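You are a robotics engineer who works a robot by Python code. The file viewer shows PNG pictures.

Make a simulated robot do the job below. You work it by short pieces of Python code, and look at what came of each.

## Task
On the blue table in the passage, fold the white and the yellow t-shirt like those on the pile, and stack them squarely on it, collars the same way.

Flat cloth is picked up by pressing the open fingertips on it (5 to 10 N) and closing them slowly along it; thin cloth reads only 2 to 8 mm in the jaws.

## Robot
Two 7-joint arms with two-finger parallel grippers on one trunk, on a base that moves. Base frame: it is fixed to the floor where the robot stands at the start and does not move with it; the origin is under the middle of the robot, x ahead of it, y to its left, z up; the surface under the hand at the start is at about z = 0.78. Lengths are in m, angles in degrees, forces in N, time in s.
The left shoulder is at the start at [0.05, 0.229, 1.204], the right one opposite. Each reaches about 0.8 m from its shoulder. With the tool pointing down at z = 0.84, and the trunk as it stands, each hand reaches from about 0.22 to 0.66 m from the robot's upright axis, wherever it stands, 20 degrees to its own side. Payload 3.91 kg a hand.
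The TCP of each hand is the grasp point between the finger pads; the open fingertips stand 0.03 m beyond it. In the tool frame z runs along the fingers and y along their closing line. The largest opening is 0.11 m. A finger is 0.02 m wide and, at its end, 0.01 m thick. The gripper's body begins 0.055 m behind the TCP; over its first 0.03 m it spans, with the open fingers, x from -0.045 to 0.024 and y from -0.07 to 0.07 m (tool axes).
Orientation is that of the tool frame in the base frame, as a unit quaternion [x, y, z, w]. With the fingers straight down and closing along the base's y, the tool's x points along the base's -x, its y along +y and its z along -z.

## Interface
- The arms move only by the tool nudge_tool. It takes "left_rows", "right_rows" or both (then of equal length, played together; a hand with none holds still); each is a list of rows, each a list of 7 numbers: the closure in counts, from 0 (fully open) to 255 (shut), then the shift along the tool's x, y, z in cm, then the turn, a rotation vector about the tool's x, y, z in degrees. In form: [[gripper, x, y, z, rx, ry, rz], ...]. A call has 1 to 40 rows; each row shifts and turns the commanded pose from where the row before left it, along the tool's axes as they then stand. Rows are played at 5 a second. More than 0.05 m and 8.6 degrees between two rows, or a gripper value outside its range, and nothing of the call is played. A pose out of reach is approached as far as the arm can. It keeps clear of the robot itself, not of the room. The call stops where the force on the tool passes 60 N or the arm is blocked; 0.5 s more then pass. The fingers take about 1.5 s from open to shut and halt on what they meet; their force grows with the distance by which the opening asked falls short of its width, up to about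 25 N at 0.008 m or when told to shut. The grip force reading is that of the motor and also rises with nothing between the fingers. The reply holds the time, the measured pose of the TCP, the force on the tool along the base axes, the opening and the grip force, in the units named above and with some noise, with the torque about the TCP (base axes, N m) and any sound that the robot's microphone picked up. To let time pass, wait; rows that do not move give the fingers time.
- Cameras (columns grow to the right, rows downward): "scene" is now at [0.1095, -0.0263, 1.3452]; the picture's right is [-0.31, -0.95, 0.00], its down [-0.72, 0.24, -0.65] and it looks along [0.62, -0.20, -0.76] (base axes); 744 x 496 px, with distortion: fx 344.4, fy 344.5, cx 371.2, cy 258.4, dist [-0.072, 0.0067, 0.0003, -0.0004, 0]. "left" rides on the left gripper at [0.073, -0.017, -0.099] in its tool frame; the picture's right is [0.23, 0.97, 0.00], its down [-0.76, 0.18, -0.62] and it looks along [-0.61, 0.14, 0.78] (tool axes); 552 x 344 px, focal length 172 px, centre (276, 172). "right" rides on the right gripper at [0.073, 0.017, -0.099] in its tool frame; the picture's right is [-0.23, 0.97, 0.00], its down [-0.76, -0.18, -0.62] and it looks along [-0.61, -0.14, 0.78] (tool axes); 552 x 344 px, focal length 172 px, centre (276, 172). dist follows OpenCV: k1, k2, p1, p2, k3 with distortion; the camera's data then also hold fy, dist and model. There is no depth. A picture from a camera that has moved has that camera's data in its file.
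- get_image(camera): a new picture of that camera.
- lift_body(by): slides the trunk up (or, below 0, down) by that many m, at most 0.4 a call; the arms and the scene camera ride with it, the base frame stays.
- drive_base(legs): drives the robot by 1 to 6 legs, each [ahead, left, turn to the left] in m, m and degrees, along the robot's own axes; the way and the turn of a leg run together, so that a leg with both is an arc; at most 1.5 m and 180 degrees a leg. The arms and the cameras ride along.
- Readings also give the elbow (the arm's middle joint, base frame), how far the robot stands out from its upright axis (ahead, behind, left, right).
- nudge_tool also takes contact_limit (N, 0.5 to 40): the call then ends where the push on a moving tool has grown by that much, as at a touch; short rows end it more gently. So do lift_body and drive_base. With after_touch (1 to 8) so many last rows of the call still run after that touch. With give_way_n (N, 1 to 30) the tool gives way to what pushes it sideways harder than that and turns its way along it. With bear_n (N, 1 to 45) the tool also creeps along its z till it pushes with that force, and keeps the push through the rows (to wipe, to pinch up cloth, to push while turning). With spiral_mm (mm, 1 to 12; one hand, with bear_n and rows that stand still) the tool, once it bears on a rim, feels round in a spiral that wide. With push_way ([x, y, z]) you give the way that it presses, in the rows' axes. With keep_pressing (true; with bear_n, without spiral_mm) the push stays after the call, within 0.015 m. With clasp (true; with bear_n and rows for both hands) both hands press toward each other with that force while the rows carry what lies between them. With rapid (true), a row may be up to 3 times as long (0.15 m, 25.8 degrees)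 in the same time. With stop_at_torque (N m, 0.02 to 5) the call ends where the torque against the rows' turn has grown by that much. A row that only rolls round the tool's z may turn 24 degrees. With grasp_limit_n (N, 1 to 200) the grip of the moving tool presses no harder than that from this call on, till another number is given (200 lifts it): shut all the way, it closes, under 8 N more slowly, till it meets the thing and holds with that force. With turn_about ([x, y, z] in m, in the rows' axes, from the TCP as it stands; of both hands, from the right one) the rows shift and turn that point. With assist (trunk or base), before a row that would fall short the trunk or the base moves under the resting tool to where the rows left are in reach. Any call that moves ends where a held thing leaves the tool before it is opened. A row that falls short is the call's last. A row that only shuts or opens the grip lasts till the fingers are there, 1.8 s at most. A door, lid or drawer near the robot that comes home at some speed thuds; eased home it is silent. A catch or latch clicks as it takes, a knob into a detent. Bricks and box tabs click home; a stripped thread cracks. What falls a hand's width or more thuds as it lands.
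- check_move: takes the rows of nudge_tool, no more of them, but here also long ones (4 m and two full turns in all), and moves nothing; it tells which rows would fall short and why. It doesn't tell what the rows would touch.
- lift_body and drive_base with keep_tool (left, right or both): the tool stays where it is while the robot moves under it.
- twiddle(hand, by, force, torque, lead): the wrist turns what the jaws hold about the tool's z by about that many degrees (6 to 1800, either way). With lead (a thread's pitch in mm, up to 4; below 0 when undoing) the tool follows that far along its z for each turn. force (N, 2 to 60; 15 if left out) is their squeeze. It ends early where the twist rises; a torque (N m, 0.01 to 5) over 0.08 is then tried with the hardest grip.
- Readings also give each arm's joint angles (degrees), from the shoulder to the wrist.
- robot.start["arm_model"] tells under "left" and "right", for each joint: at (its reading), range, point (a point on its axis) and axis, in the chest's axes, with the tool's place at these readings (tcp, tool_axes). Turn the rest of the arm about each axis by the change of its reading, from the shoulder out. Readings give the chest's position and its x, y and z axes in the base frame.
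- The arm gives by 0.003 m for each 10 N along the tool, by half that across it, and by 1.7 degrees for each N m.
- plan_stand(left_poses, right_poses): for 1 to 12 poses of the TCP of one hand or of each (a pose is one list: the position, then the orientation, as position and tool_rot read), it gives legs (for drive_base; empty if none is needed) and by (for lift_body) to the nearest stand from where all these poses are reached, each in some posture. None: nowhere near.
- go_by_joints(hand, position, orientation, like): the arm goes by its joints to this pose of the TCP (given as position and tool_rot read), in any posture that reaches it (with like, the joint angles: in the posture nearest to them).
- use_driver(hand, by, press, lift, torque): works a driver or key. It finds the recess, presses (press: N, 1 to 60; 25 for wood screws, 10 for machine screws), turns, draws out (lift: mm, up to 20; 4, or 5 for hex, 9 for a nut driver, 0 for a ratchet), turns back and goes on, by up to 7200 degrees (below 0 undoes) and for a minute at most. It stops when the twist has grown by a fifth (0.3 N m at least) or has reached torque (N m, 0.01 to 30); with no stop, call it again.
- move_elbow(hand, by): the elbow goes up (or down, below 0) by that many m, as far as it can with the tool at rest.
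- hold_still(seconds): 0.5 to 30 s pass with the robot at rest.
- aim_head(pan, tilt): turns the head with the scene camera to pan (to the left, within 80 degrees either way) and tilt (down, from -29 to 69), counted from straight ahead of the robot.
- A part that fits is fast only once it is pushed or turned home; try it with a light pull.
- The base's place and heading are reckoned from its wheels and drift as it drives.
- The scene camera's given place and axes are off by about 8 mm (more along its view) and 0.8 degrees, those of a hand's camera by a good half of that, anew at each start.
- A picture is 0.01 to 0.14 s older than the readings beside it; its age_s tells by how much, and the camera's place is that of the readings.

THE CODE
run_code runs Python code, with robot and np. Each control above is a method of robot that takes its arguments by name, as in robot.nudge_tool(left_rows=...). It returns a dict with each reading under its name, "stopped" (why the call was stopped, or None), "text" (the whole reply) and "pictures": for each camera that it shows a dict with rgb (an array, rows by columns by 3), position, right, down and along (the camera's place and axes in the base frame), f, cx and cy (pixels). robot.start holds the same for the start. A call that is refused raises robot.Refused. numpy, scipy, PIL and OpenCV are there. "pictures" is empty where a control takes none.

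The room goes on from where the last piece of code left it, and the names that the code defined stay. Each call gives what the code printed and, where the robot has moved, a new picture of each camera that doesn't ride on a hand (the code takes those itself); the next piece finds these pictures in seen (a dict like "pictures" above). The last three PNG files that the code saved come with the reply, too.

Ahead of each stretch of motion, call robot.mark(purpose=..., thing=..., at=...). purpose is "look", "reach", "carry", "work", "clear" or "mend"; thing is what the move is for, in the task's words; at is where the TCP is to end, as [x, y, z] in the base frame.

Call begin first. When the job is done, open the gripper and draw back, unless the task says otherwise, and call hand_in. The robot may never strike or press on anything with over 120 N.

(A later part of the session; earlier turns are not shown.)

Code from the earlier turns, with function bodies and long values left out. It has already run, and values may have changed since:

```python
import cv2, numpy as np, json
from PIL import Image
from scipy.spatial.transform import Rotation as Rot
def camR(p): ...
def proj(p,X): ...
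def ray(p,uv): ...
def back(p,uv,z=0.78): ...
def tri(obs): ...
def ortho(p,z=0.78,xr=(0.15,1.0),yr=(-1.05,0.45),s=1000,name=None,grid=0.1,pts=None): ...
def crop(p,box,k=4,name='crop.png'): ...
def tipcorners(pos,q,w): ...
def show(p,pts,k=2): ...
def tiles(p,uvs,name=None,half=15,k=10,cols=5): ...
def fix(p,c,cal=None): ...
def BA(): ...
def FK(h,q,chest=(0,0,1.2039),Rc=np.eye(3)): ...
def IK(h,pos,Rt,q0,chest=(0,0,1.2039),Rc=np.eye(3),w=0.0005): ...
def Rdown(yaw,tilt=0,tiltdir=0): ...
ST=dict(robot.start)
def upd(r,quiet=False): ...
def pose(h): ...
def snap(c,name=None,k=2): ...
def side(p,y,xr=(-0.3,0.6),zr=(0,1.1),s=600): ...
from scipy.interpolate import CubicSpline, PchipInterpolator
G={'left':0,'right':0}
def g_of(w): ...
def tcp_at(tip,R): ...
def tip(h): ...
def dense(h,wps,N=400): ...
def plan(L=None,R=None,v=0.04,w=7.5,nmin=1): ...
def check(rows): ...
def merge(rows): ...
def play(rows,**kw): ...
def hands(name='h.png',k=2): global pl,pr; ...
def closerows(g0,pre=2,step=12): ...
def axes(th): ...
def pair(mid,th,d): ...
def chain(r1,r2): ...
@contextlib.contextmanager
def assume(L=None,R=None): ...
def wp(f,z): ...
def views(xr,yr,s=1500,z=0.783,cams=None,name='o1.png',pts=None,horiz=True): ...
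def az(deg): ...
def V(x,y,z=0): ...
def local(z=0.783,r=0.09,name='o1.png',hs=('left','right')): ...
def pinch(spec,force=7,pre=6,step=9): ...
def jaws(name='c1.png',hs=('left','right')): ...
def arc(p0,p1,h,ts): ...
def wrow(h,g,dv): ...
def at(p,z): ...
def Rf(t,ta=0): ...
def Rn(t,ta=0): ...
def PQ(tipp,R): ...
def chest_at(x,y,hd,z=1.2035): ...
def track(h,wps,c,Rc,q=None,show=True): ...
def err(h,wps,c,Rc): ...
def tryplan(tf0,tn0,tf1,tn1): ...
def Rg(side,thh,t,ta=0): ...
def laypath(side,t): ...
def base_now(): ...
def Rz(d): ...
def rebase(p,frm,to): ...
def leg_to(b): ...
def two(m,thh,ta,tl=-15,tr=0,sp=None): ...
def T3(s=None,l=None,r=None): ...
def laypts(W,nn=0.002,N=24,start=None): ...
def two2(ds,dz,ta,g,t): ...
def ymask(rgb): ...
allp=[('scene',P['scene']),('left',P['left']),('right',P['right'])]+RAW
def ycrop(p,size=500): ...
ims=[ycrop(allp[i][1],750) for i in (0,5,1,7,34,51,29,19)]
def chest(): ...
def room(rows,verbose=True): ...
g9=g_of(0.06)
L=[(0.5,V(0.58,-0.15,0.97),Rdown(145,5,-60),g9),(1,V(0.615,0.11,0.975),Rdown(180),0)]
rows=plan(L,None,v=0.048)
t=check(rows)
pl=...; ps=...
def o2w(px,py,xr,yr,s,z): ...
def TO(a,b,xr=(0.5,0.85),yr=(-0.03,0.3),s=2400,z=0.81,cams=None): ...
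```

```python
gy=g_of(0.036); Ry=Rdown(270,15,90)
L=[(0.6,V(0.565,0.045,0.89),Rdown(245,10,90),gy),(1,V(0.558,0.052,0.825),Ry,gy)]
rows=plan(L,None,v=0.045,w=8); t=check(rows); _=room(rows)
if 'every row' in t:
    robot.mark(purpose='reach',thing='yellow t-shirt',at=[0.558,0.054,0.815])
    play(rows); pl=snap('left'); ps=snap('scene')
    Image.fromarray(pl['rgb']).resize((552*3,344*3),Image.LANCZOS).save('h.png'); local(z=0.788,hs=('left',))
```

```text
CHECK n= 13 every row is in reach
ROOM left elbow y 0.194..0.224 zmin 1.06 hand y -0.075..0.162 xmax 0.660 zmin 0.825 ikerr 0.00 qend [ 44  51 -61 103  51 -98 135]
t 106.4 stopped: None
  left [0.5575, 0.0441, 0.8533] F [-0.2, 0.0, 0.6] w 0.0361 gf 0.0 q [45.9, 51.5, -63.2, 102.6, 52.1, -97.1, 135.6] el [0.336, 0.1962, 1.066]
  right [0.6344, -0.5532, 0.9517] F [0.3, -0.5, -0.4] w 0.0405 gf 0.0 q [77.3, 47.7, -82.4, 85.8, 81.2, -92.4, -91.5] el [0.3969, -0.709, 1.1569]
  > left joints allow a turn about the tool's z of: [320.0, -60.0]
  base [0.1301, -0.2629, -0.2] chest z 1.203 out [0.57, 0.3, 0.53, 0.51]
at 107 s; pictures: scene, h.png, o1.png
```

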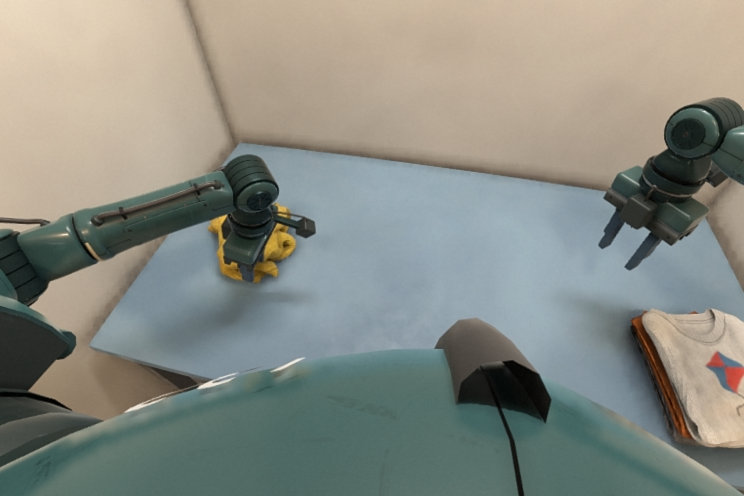

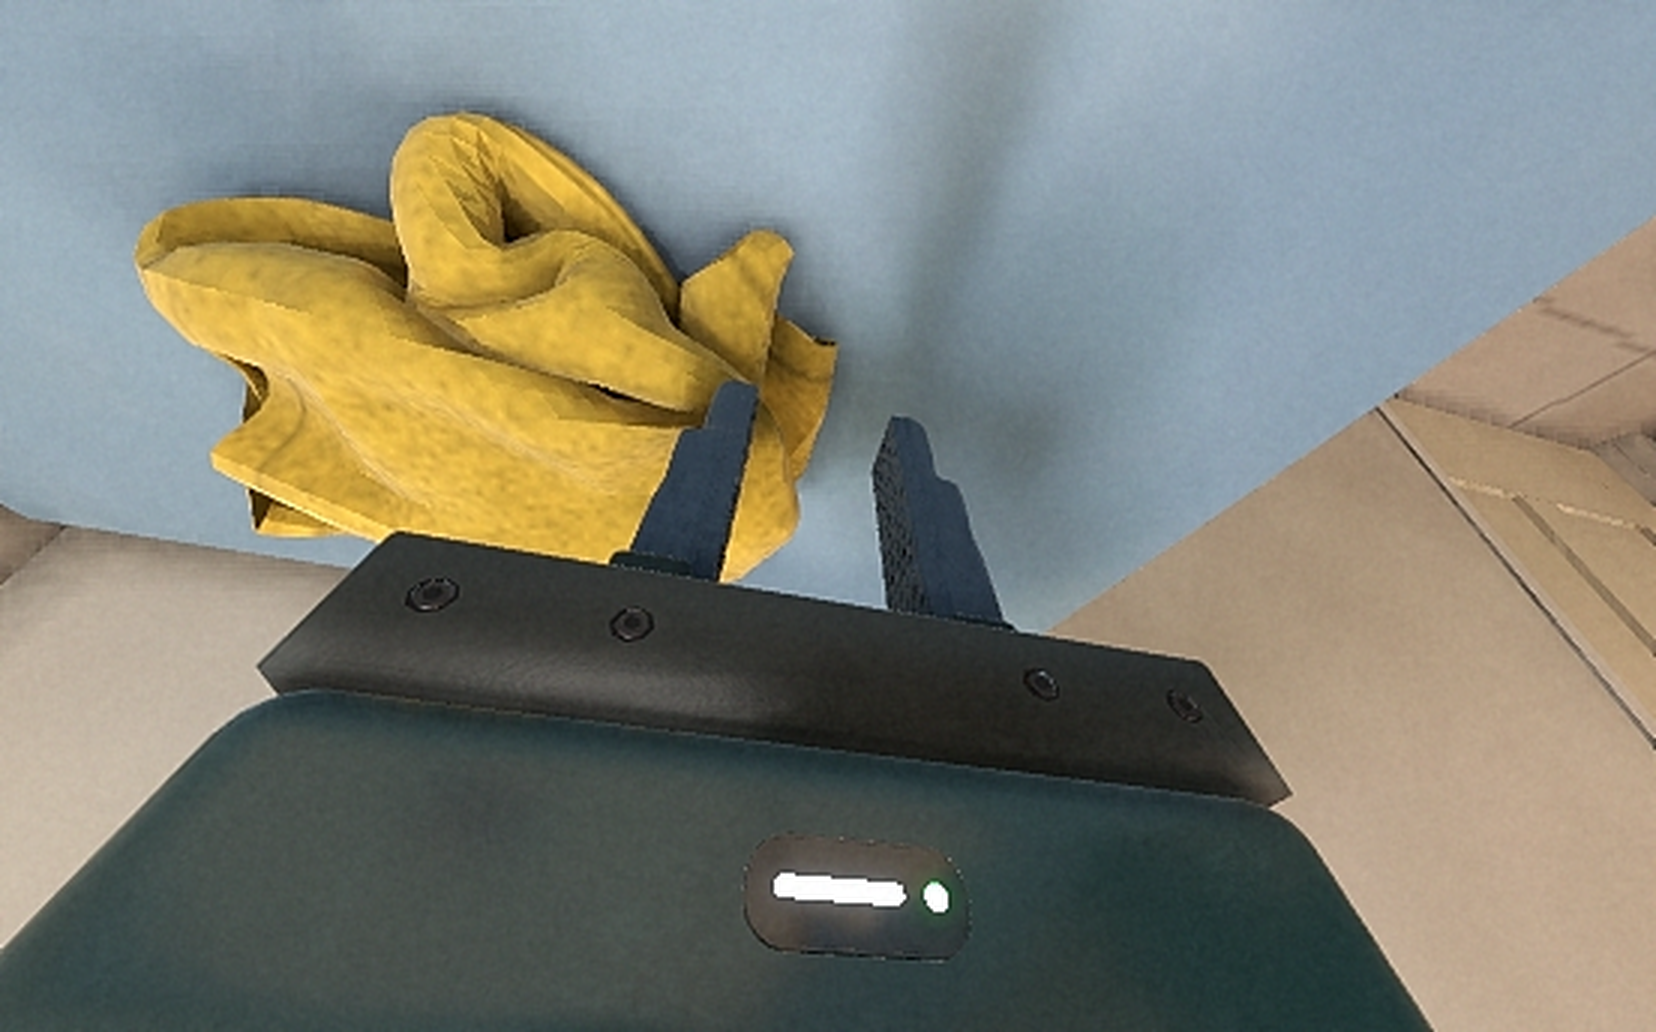

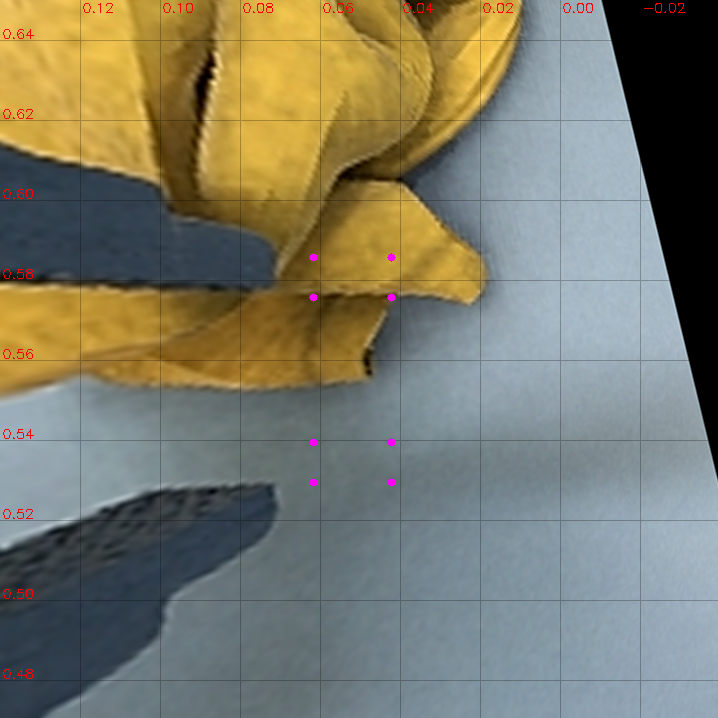

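```python
d_=V(0.555,0.056,0.795)-tip('left')
play({'left_rows':[wrow('left',gy,d_*0.55),wrow('left',gy,d_*0.45)]})
r=pinch({'left':dict()},pre=4,force=7)
pl=snap('left'); print(tip('left')); Image.fromarray(pl['rgb']).resize((552*2,344*2),Image.LANCZOS).save('h.png'); jaws(hs=('left',))
```

```text
t 107.8 stopped: None
  left [0.5547, 0.0485, 0.8247] F [-0.3, -0.1, 1.0] w 0.0361 gf 0.1 q [43.2, 51.0, -64.2, 99.9, 49.7, -93.2, 134.9] el [0.3309, 0.194, 1.0569]
  right [0.6344, -0.5532, 0.9517] F [0.1, -0.6, -0.4] w 0.0405 gf 0.0 q [77.3, 47.7, -82.4, 85.8, 81.2, -92.4, -91.5] el [0.3969, -0.709, 1.1569]
  > left joints allow a turn about the tool's z of: [320.0, -40.0]
  base [0.1301, -0.2629, -0.2] chest z 1.203 out [0.57, 0.3, 0.53, 0.51]
t 111.4 stopped: None
  left [0.5557, 0.0522, 0.8123] F [-1.2, -0.3, 7.5] w 0.0 gf 17.2 q [42.2, 50.5, -64.5, 98.0, 48.8, -91.4, 134.0] el [0.3299, 0.1929, 1.053]
  right [0.634, -0.5534, 0.9518] F [0.3, -0.5, 0.0] w 0.0405 gf 0.0 q [77.3, 47.7, -82.4, 85.8, 81.2, -92.3, -91.5] el [0.3969, -0.709, 1.1569]
  > left joints allow a turn about the tool's z of: [320.0, -90.0]
  base [0.1301, -0.2629, -0.2] chest z 1.2032 out [0.57, 0.3, 0.53, 0.51]
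[0.556 0.06  0.783]
at 111 s; pictures: scene, h.png, c1.png
```

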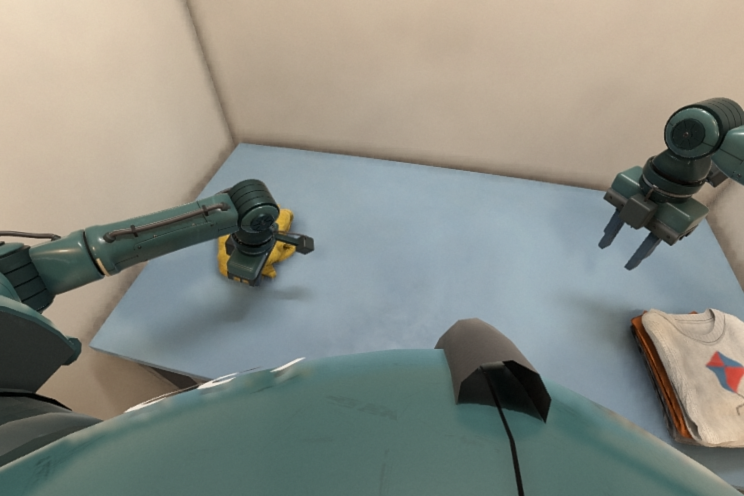

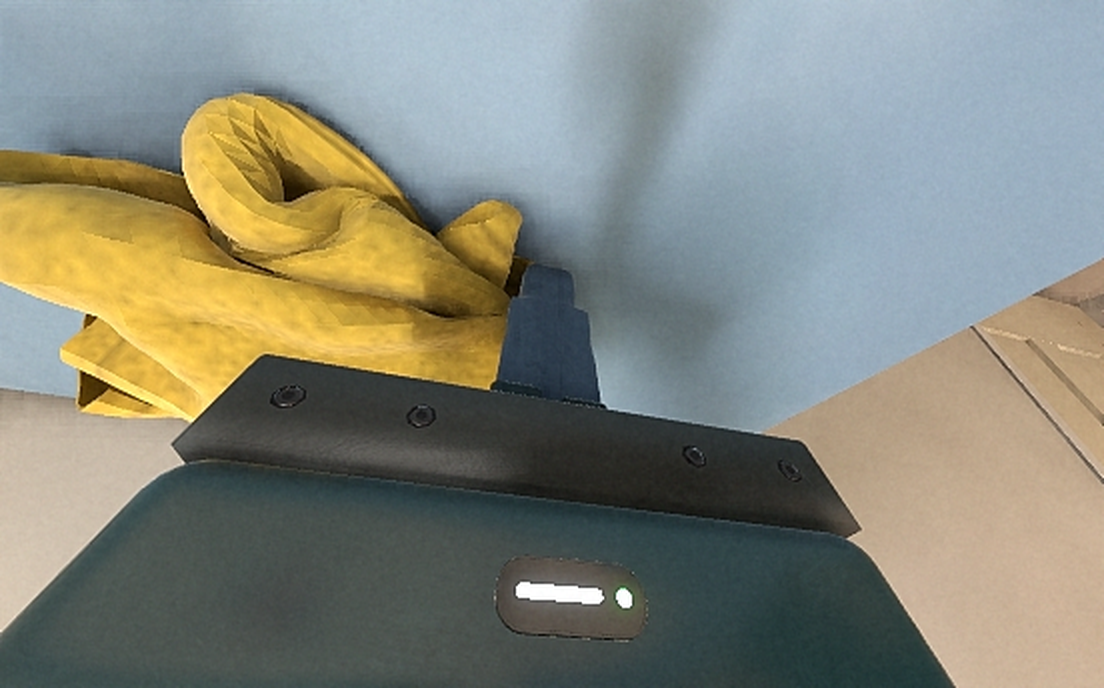

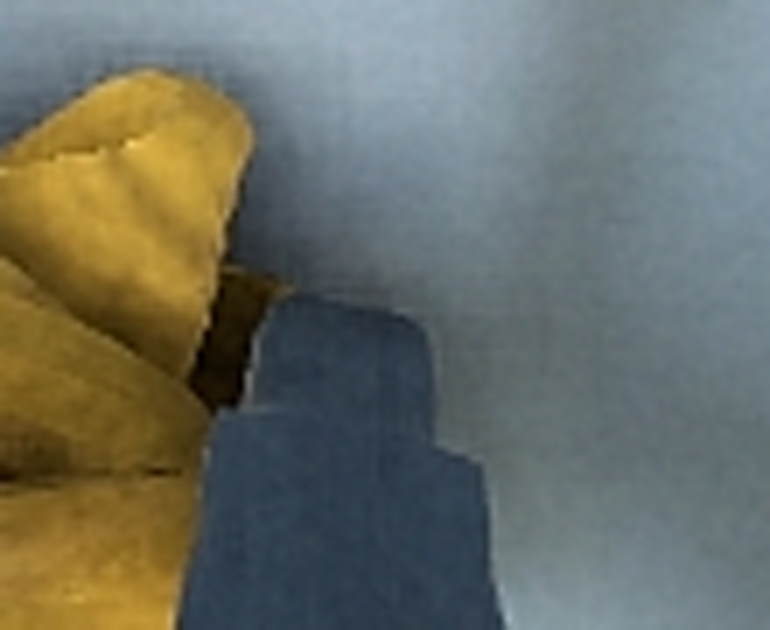

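```python
robot.mark(purpose='mend',thing='yellow t-shirt',at=[0.565,0.058,0.84])
gy=g_of(0.03)
L=[(0.5,V(0.556,0.056,0.805),Rdown(270,9,90),255-30),(1,V(0.560,0.054,0.815),Rdown(270,2,90),gy)]
play(plan(L,None,v=0.02)); pl=snap('left')
Image.fromarray(pl['rgb']).resize((552*2,344*2),Image.LANCZOS).save('h.png'); local(z=0.785,hs=('left',),r=0.06)
```

```text
t 112.7 stopped: None
  left [0.5591, 0.0534, 0.8421] F [0.1, -0.1, 0.0] w 0.0307 gf 0.0 q [41.0, 56.3, -57.1, 99.9, 62.0, -85.6, 127.7] el [0.3121, 0.214, 1.07]
  right [0.6344, -0.5532, 0.9518] F [0.0, -0.5, -0.2] w 0.0405 gf 0.0 q [77.3, 47.7, -82.4, 85.8, 81.2, -92.4, -91.5] el [0.3969, -0.709, 1.1569]
  > left joints allow a turn about the tool's z of: [300.0, -80.0]
  base [0.1301, -0.2629, -0.2] chest z 1.2032 out [0.57, 0.3, 0.55, 0.51]
at 113 s; pictures: scene, h.png, o1.png
```

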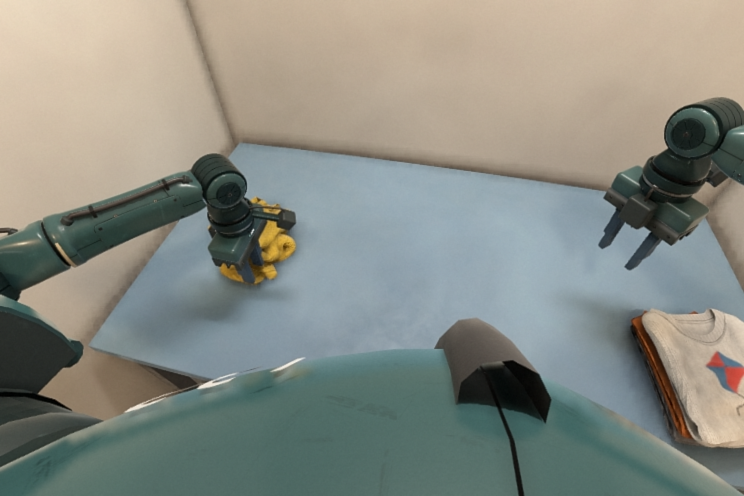

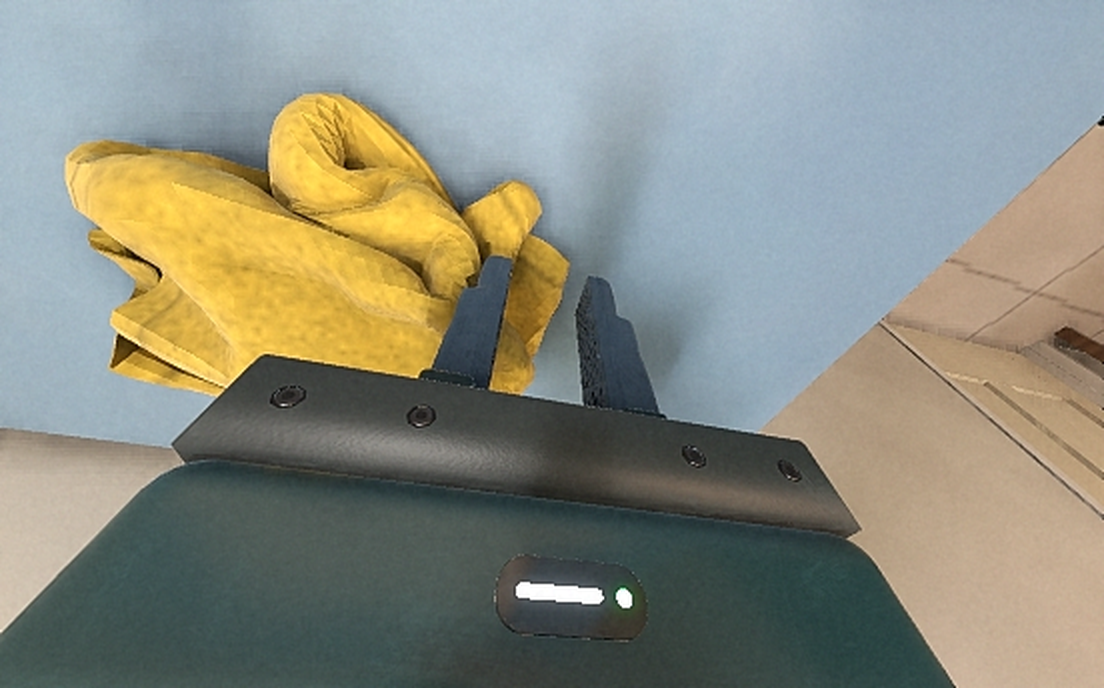

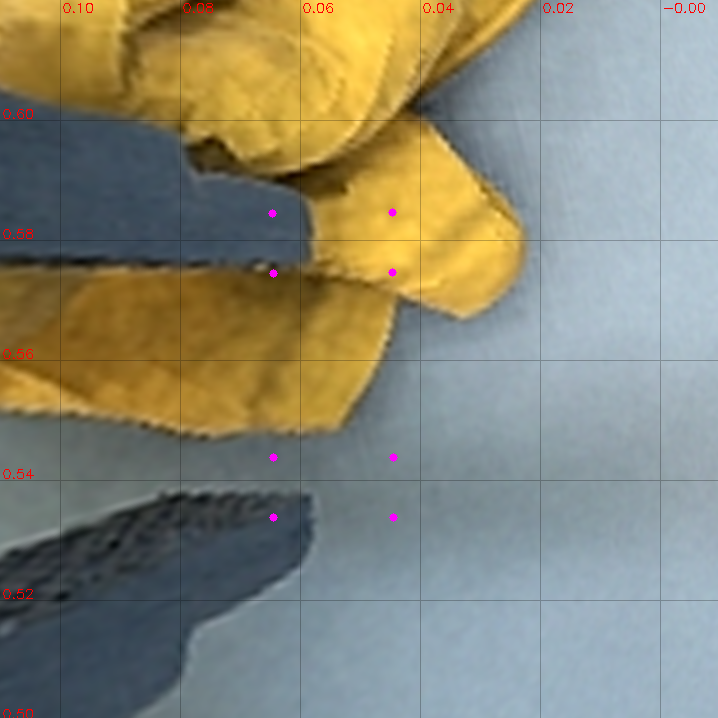

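```python
Ry=Rdown(270,4,0)
L=[(0.5,V(0.569,0.058,0.807),Ry,gy),(1,V(0.570,0.062,0.797),Ry,gy)]
play(plan(L,None,v=0.02))
r=pinch({'left':dict()},pre=4,force=8)
pl=snap('left'); print(tip('left')); Image.fromarray(pl['rgb']).resize((552*2,344*2),Image.LANCZOS).save('h.png'); jaws(hs=('left',))
```

```text
t 115.3 stopped: None
  left [0.5684, 0.0616, 0.8267] F [0.1, -0.3, 0.1] w 0.0307 gf 0.1 q [38.4, 57.3, -56.3, 98.1, 60.9, -78.6, 125.4] el [0.303, 0.217, 1.0681]
  right [0.6345, -0.5532, 0.9517] F [0.3, -0.5, 0.0] w 0.0405 gf 0.1 q [77.3, 47.7, -82.4, 85.8, 81.2, -92.4, -91.5] el [0.3969, -0.709, 1.1569]
  > left joints allow a turn about the tool's z of: [300.0, -50.0]
  base [0.1301, -0.2629, -0.2] chest z 1.2032 out [0.57, 0.3, 0.55, 0.51]
t 118.9 stopped: None
  left [0.5706, 0.0618, 0.8149] F [1.6, -0.1, 7.7] w 0.004 gf 25.2 q [37.4, 56.4, -56.5, 96.6, 59.6, -76.8, 124.9] el [0.303, 0.214, 1.063]
  right [0.6341, -0.5535, 0.9518] F [0.0, -0.3, 0.0] w 0.0405 gf 0.1 q [77.3, 47.7, -82.4, 85.8, 81.2, -92.4, -91.5] el [0.3969, -0.709, 1.1569]
  > left joints allow a turn about the tool's z of: [300.0, -50.0]
  base [0.1301, -0.2629, -0.2] chest z 1.2032 out [0.57, 0.3, 0.55, 0.51]
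[0.573 0.062 0.785]
at 119 s; pictures: scene, h.png, c1.png
```

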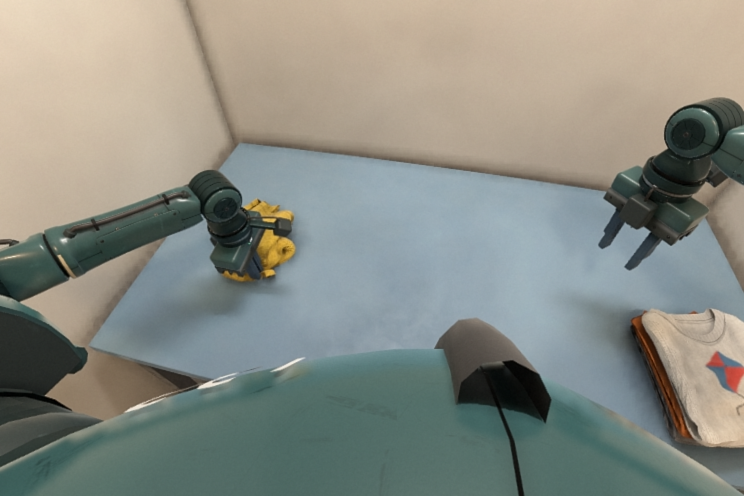

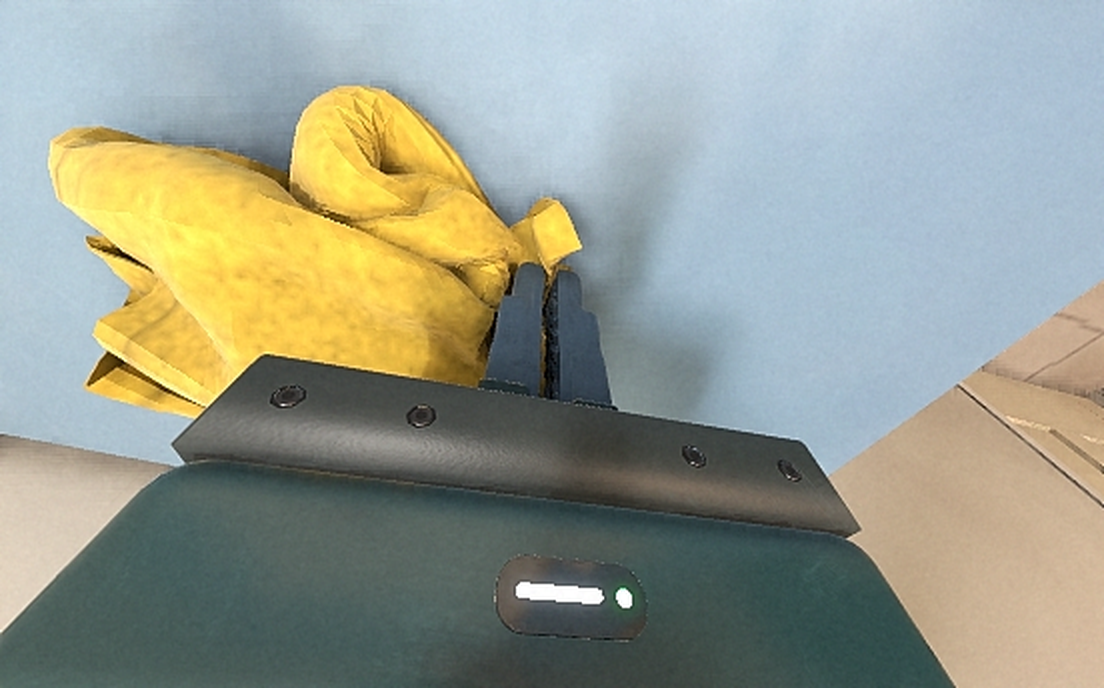

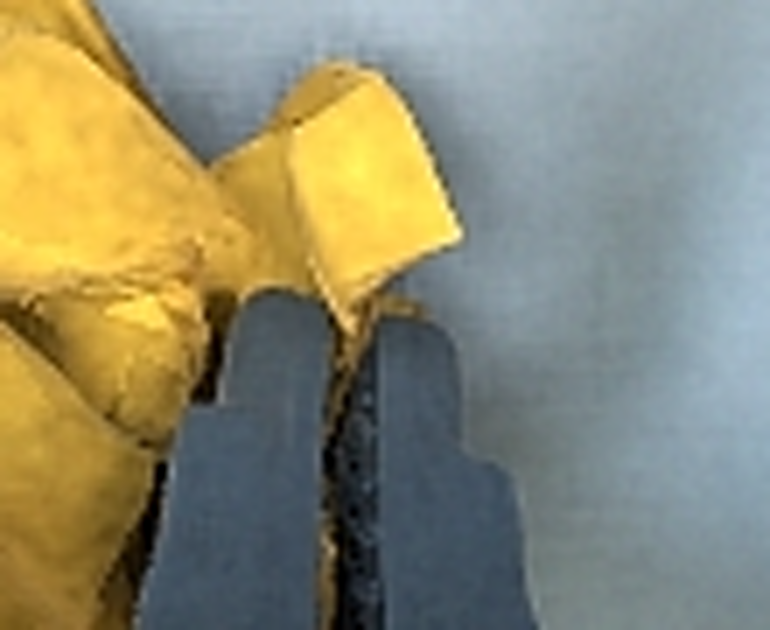

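```python
L=[(0.15,V(0.575,0.04,0.88),Rdown(266,8,-20),255),(0.55,V(0.63,-0.04,1.13),Rdown(245,35,-35),255),(1,V(0.68,-0.2,1.375),Rdown(225,65,-40),255)]
rows=plan(L,None,v=0.04); t=check(rows); _=room(rows)
if 'every row' in t:
    robot.mark(purpose='work',thing='yellow t-shirt',at=[0.66,-0.18,1.39])
    play(rows); r=upd(robot.aim_head(pan=0,tilt=33),True); hands(); ps=snap('scene','o1.png')
```

```text
CHECK n= 17 every row is in reach
ROOM left elbow y 0.102..0.235 zmin 1.09 hand y -0.220..0.100 xmax 0.696 zmin 0.875 ikerr 0.00 qend [ 93  29 -40  96  71 -82 106]
t 122.7 stopped: None
  left [0.6636, -0.1836, 1.3821] F [1.2, -1.7, -1.3] w 0.0036 gf 24.6 q [91.7, 27.7, -38.6, 95.3, 70.0, -82.3, 105.0] el [0.461, 0.0977, 1.227]
  right [0.6345, -0.5531, 0.9517] F [0.0, -0.4, -0.2] w 0.0405 gf 0.1 q [77.4, 47.7, -82.4, 85.8, 81.3, -92.4, -91.5] el [0.3969, -0.7091, 1.156]
  > left joints allow a turn about the tool's z of: [280.0, -90.0]
  base [0.1301, -0.2629, -0.2] chest z 1.2028 out [0.57, 0.3, 0.44, 0.51]
at 125 s; pictures: scene, h.png, o1.png
```

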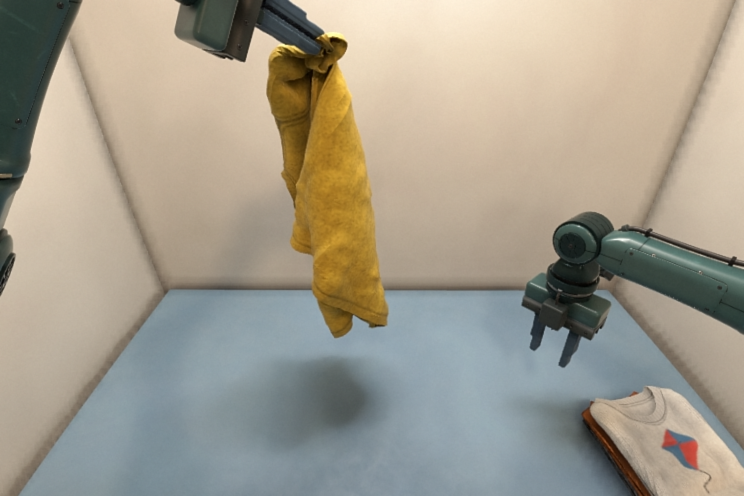

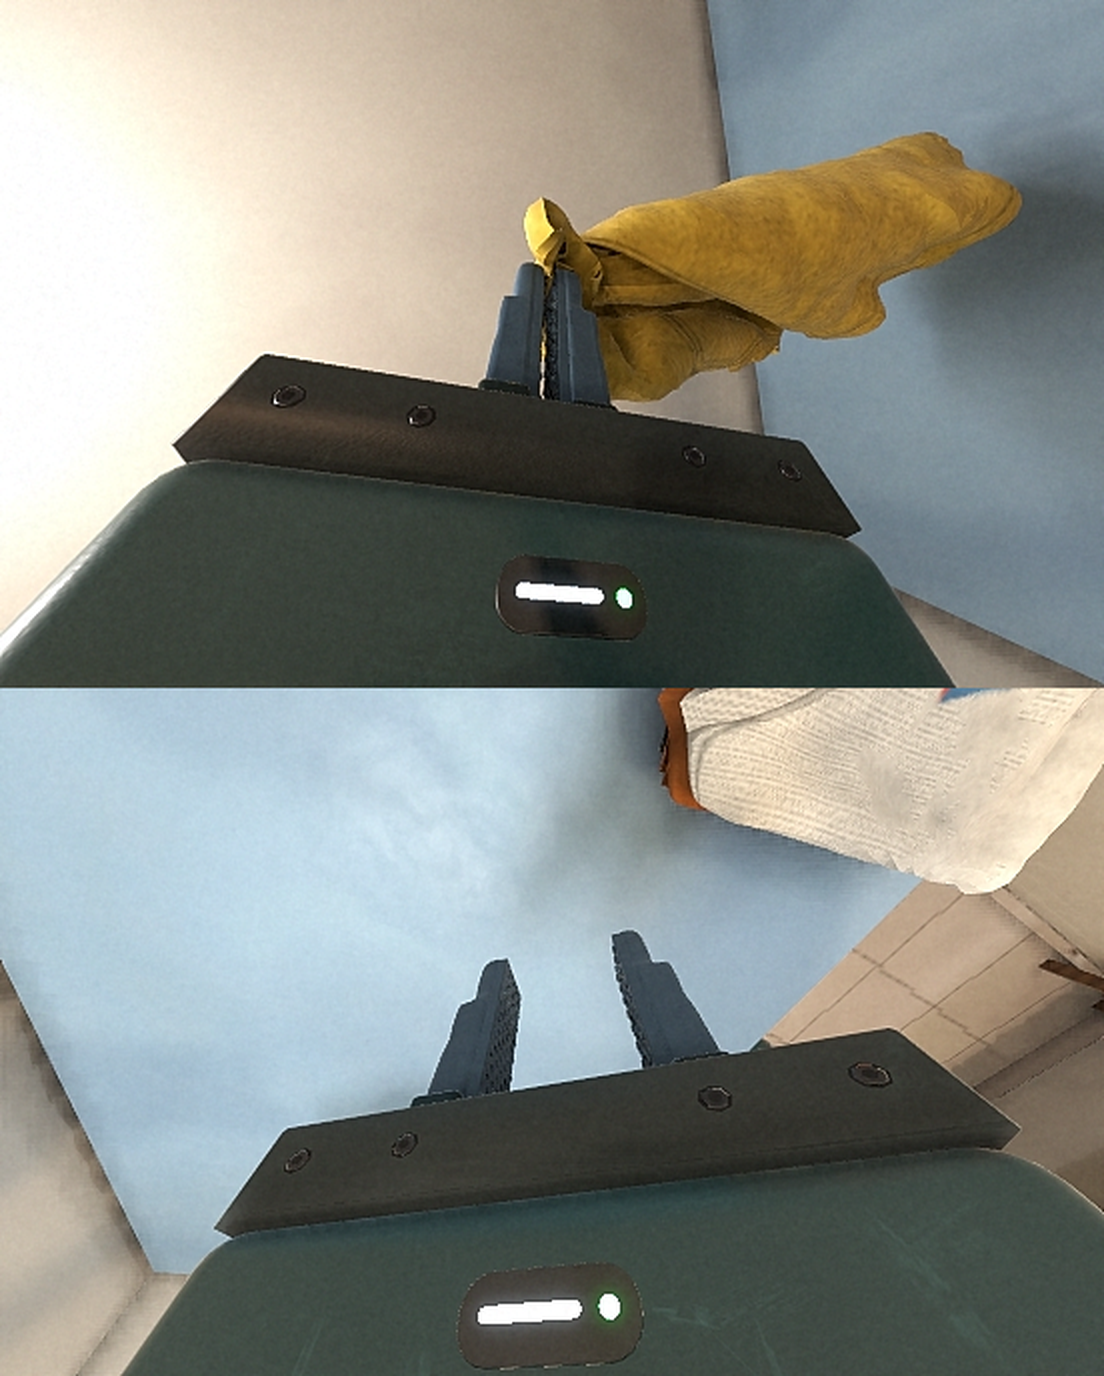

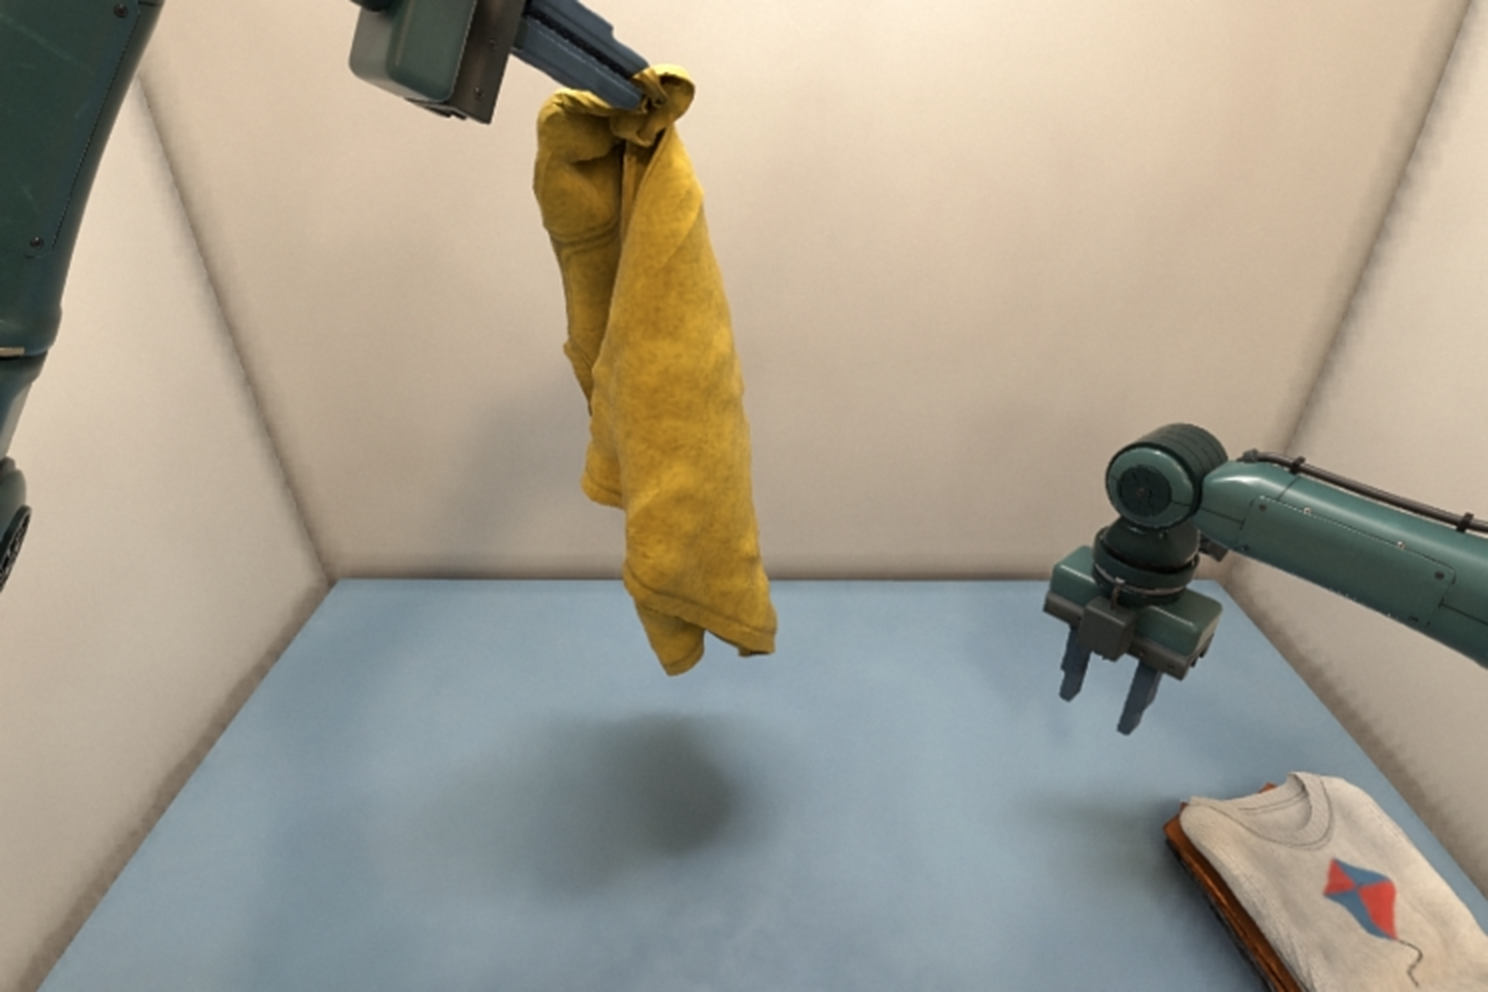

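```python
def avg(c,n=6):
    ps_=[snap(c) for _ in range(n)]; q=dict(ps_[-1]); q['rgb']=np.mean([p['rgb'] for p in ps_],0).astype(np.uint8); return q
def enh(p,box,k,name=None,gam=0.75):
    im=np.array(Image.fromarray(p['rgb']).crop(box).resize(((box[2]-box[0])*k,(box[3]-box[1])*k),Image.LANCZOS))
    lab=cv2.cvtColor(im,cv2.COLOR_RGB2LAB); lab[...,0]=cv2.createCLAHE(2.5,(4,4)).apply(lab[...,0]); im=cv2.cvtColor(lab,cv2.COLOR_LAB2RGB)
    im=np.ascontiguousarray((255*(im/255.)**gam).astype(np.uint8))
    for u in range((box[0]//20+1)*20,box[2],20): cv2.putText(im,str(u),(int((u-box[0]+.5)*k),12),0,0.4,(255,0,0),1); cv2.line(im,(int((u-box[0]+.5)*k),0),(int((u-box[0]+.5)*k),18),(255,0,0),1)
    for v in range((box[1]//20+1)*20,box[3],20): cv2.putText(im,str(v),(2,int((v-box[1]+.5)*k)-2),0,0.4,(255,0,0),1); cv2.line(im,(0,int((v-box[1]+.5)*k)),(18,int((v-box[1]+.5)*k)),(255,0,0),1)
    if name: Image.fromarray(im).save(name)
    return im
ps=avg('scene'); pl=avg('left')
_=enh(ps,(240,20,410,350),5,'c1.png'); _=enh(pl,(250,55,520,215),6,'c2.png')
```

```text
at 127 s; pictures: c1.png, c2.png
```

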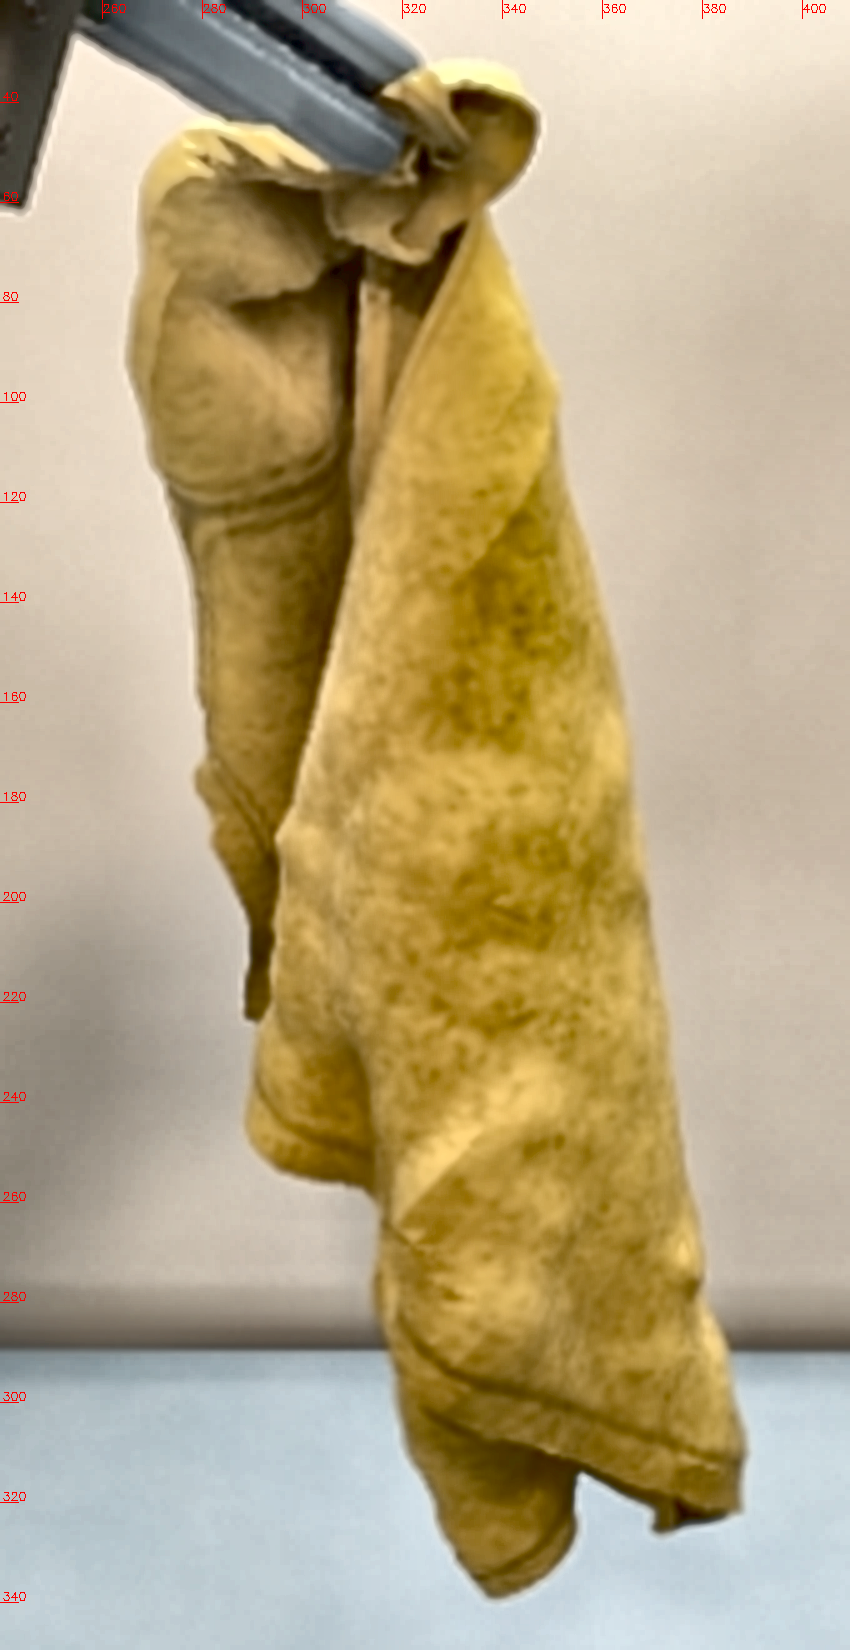

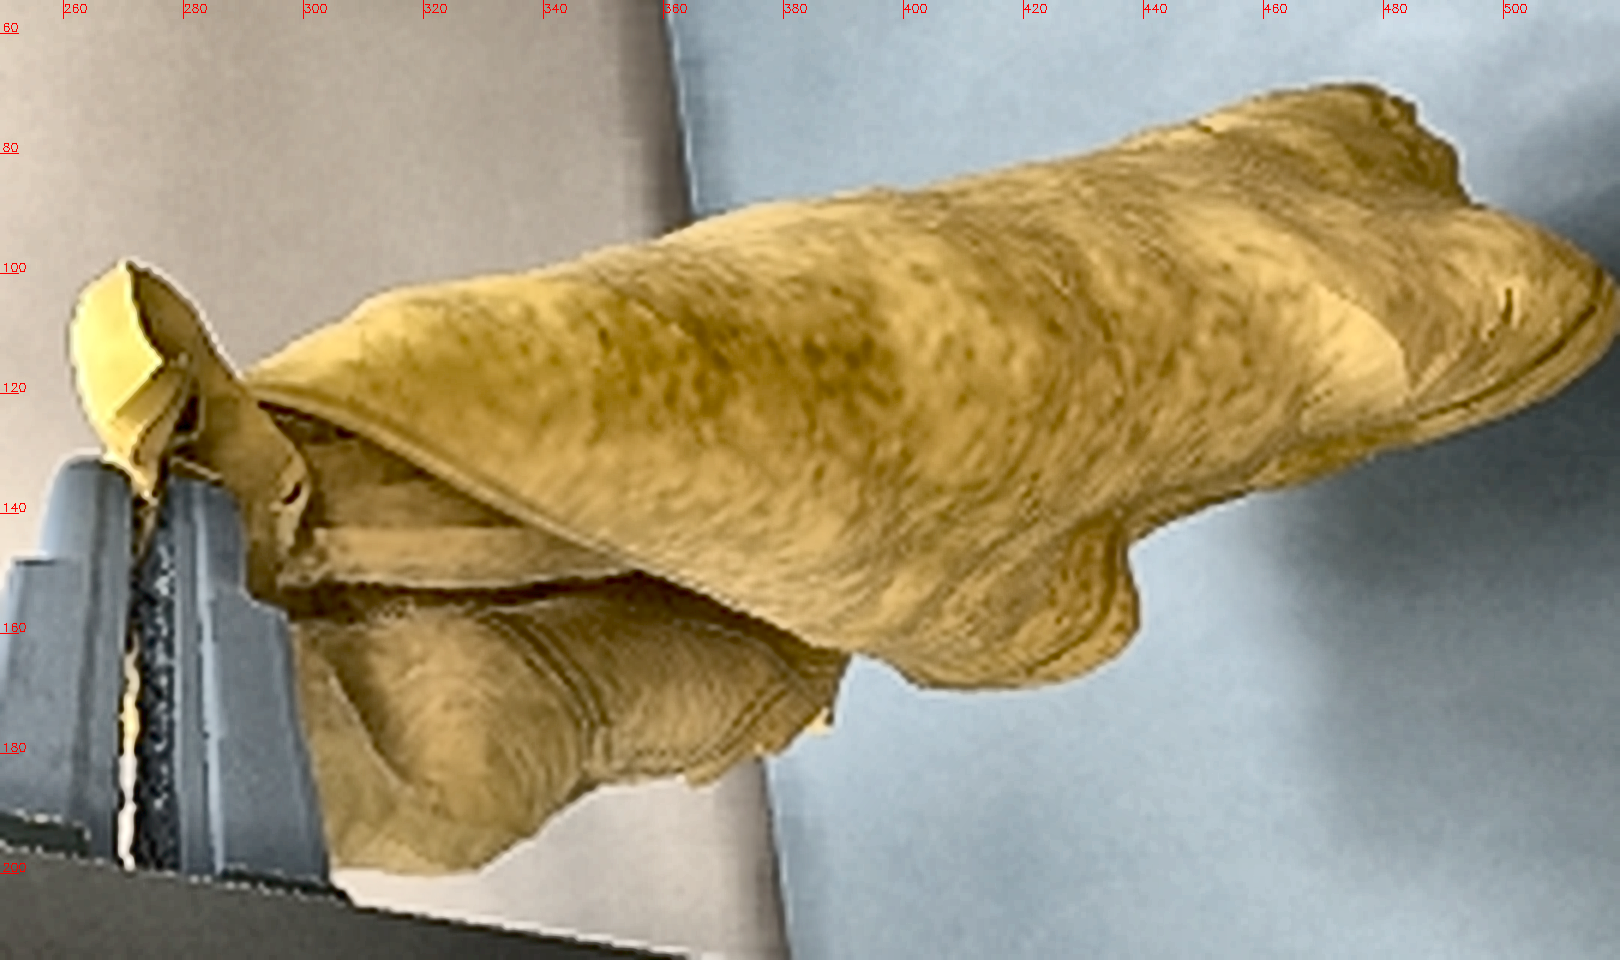

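```python
def T(*obs):
    X,e=tri([(p,np.array(uv,float)) for p,uv in obs]); return X,np.round(np.array(e),1).tolist()
print('tip',tip('left'),proj(ps,tip('left')))
print('armhole top',T((ps,(276,122)),(pl,(349,185))))
print('neck point',T((ps,(279,173)),(pl,(365,185))))
print('armhole seam inner',T((ps,(307,113)),(pl,(333,157))))
print('other neck pt',T((ps,(290,224)),(pl,(388,175))))
print('hem near',T((ps,(387,321)),(pl,(486,74))))
print('hem lobe',T((ps,(293,251)),(pl,(436,164))))
```

```text
tip [ 0.684 -0.2    1.369] [314.769  37.926]
armhole top (array([ 0.692, -0.145,  1.28 ]), [[1.1, -0.1], [0.5, 1.2]])
neck point (array([ 0.734, -0.127,  1.2  ]), [[1.1, -0.1], [0.4, 0.9]])
armhole seam inner (array([ 0.702, -0.181,  1.287]), [[-0.3, 0.1], [-0.1, -0.3]])
other neck pt (array([ 0.755, -0.126,  1.105]), [[1.1, -0.2], [0.4, 0.9]])
hem near (array([ 0.654, -0.277,  0.982]), [[-3.5, 1.1], [-1.6, -3.2]])
hem lobe (array([ 0.686, -0.142,  1.096]), [[0.1, -0.0], [0.1, 0.1]])
at 127 s; pictures: none, as the robot has not moved
```

```python
def ypath(keys,N=12):
    """keys: (t, tip, yaw, tilt, tiltdir, grip), the first at t=0; smooth in these numbers"""
    ts=[k[0] for k in keys]; f=PchipInterpolator(ts,np.array([np.r_[k[1],k[2:]] for k in keys]))
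    return [(t,f(t)[:3],Rdown(*f(t)[3:6]),int(round(f(t)[6]))) for t in np.linspace(0,1,N+1)[1:]]
def ytd(h):
    R=pose(h)[1]; z=R[:,2]; tilt=np.degrees(np.arccos(-z[2])); td=np.degrees(np.arctan2(z[1],z[0]))
    R0=Rdown(0,tilt,td)@Rdown(0).T; x=R0.T@R[:,0]; return np.degrees(np.arctan2(x[1],x[0]))%360,tilt,td
print(ytd('left'),ytd('right'))
yl,yr=ytd('left'),ytd('right'); gA=g_of(0.05)
L=ypath([(0,tip('left'),*yl,255),(0.4,V(0.66,-0.21,1.31),165,35,-40,255),(1,V(0.635,-0.22,1.29),55,22,-40,255)])
R=ypath([(0,tip('right'),yr[0],0,70,G['right']),(0.55,V(0.61,-0.50,1.02),170,20,70,gA),(1,V(0.565,-0.41,1.17),70,75,70,gA)])
rows=plan(L,R,v=0.045,w=8); t=check(rows); _=room(rows)
```

```text
(np.float64(224.88550673058867), np.float64(64.4279433318552), np.float64(-40.55960131578716)) (np.float64(309.0240062225458), np.float64(4.831299972771792), np.float64(-137.79420194363476))
CHECK n= 34 every row is in reach
ROOM left elbow y 0.035..0.093 zmin 1.24 hand y -0.276..-0.031 xmax 0.701 zmin 1.268 ikerr 0.00 qend [ 106   16  -56   76   88 -110  -63]
ROOM right elbow y -0.792..-0.721 zmin 1.16 hand y -0.662..-0.389 xmax 0.713 zmin 0.929 ikerr 0.00 qend [ 68  78 -60 121 140 -37 129]
at 127 s; pictures: scene
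```

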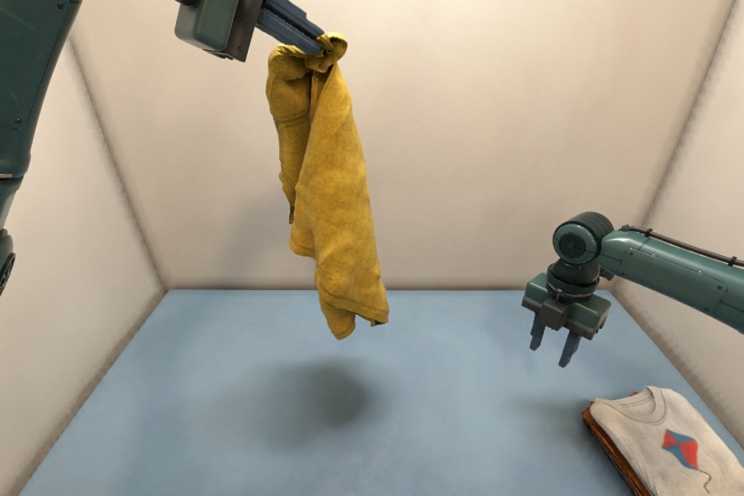

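```python
robot.mark(purpose='reach',thing='yellow t-shirt',at=[0.56,-0.43,1.18])
play(rows); robot.hold_still(seconds=1.0); hands(); ps=avg('scene',3); _=enh(ps,(240,60,440,420),4,'c1.png')
```

```text
t 134.2 stopped: None
  left [0.6271, -0.2126, 1.3179] F [0.8, -0.5, -1.0] w 0.0034 gf 25.1 q [112.8, 19.7, -67.5, 76.0, 96.8, -102.8, -62.8] el [0.4532, 0.052, 1.3249]
  right [0.5555, -0.4377, 1.1783] F [-1.3, 4.3, -1.3] w 0.0496 gf 0.1 q [63.6, 77.2, -55.5, 120.9, 137.3, -37.8, 130.8] el [0.2589, -0.7919, 1.1751]
  > left joints allow a turn about the tool's z of: [110.0, -240.0]
  > right joints allow a turn about the tool's z of: [50.0, -320.0]
  base [0.1301, -0.2629, -0.2] chest z 1.2024 out [0.54, 0.3, 0.39, 0.6]
at 135 s; pictures: scene, h.png, c1.png
```

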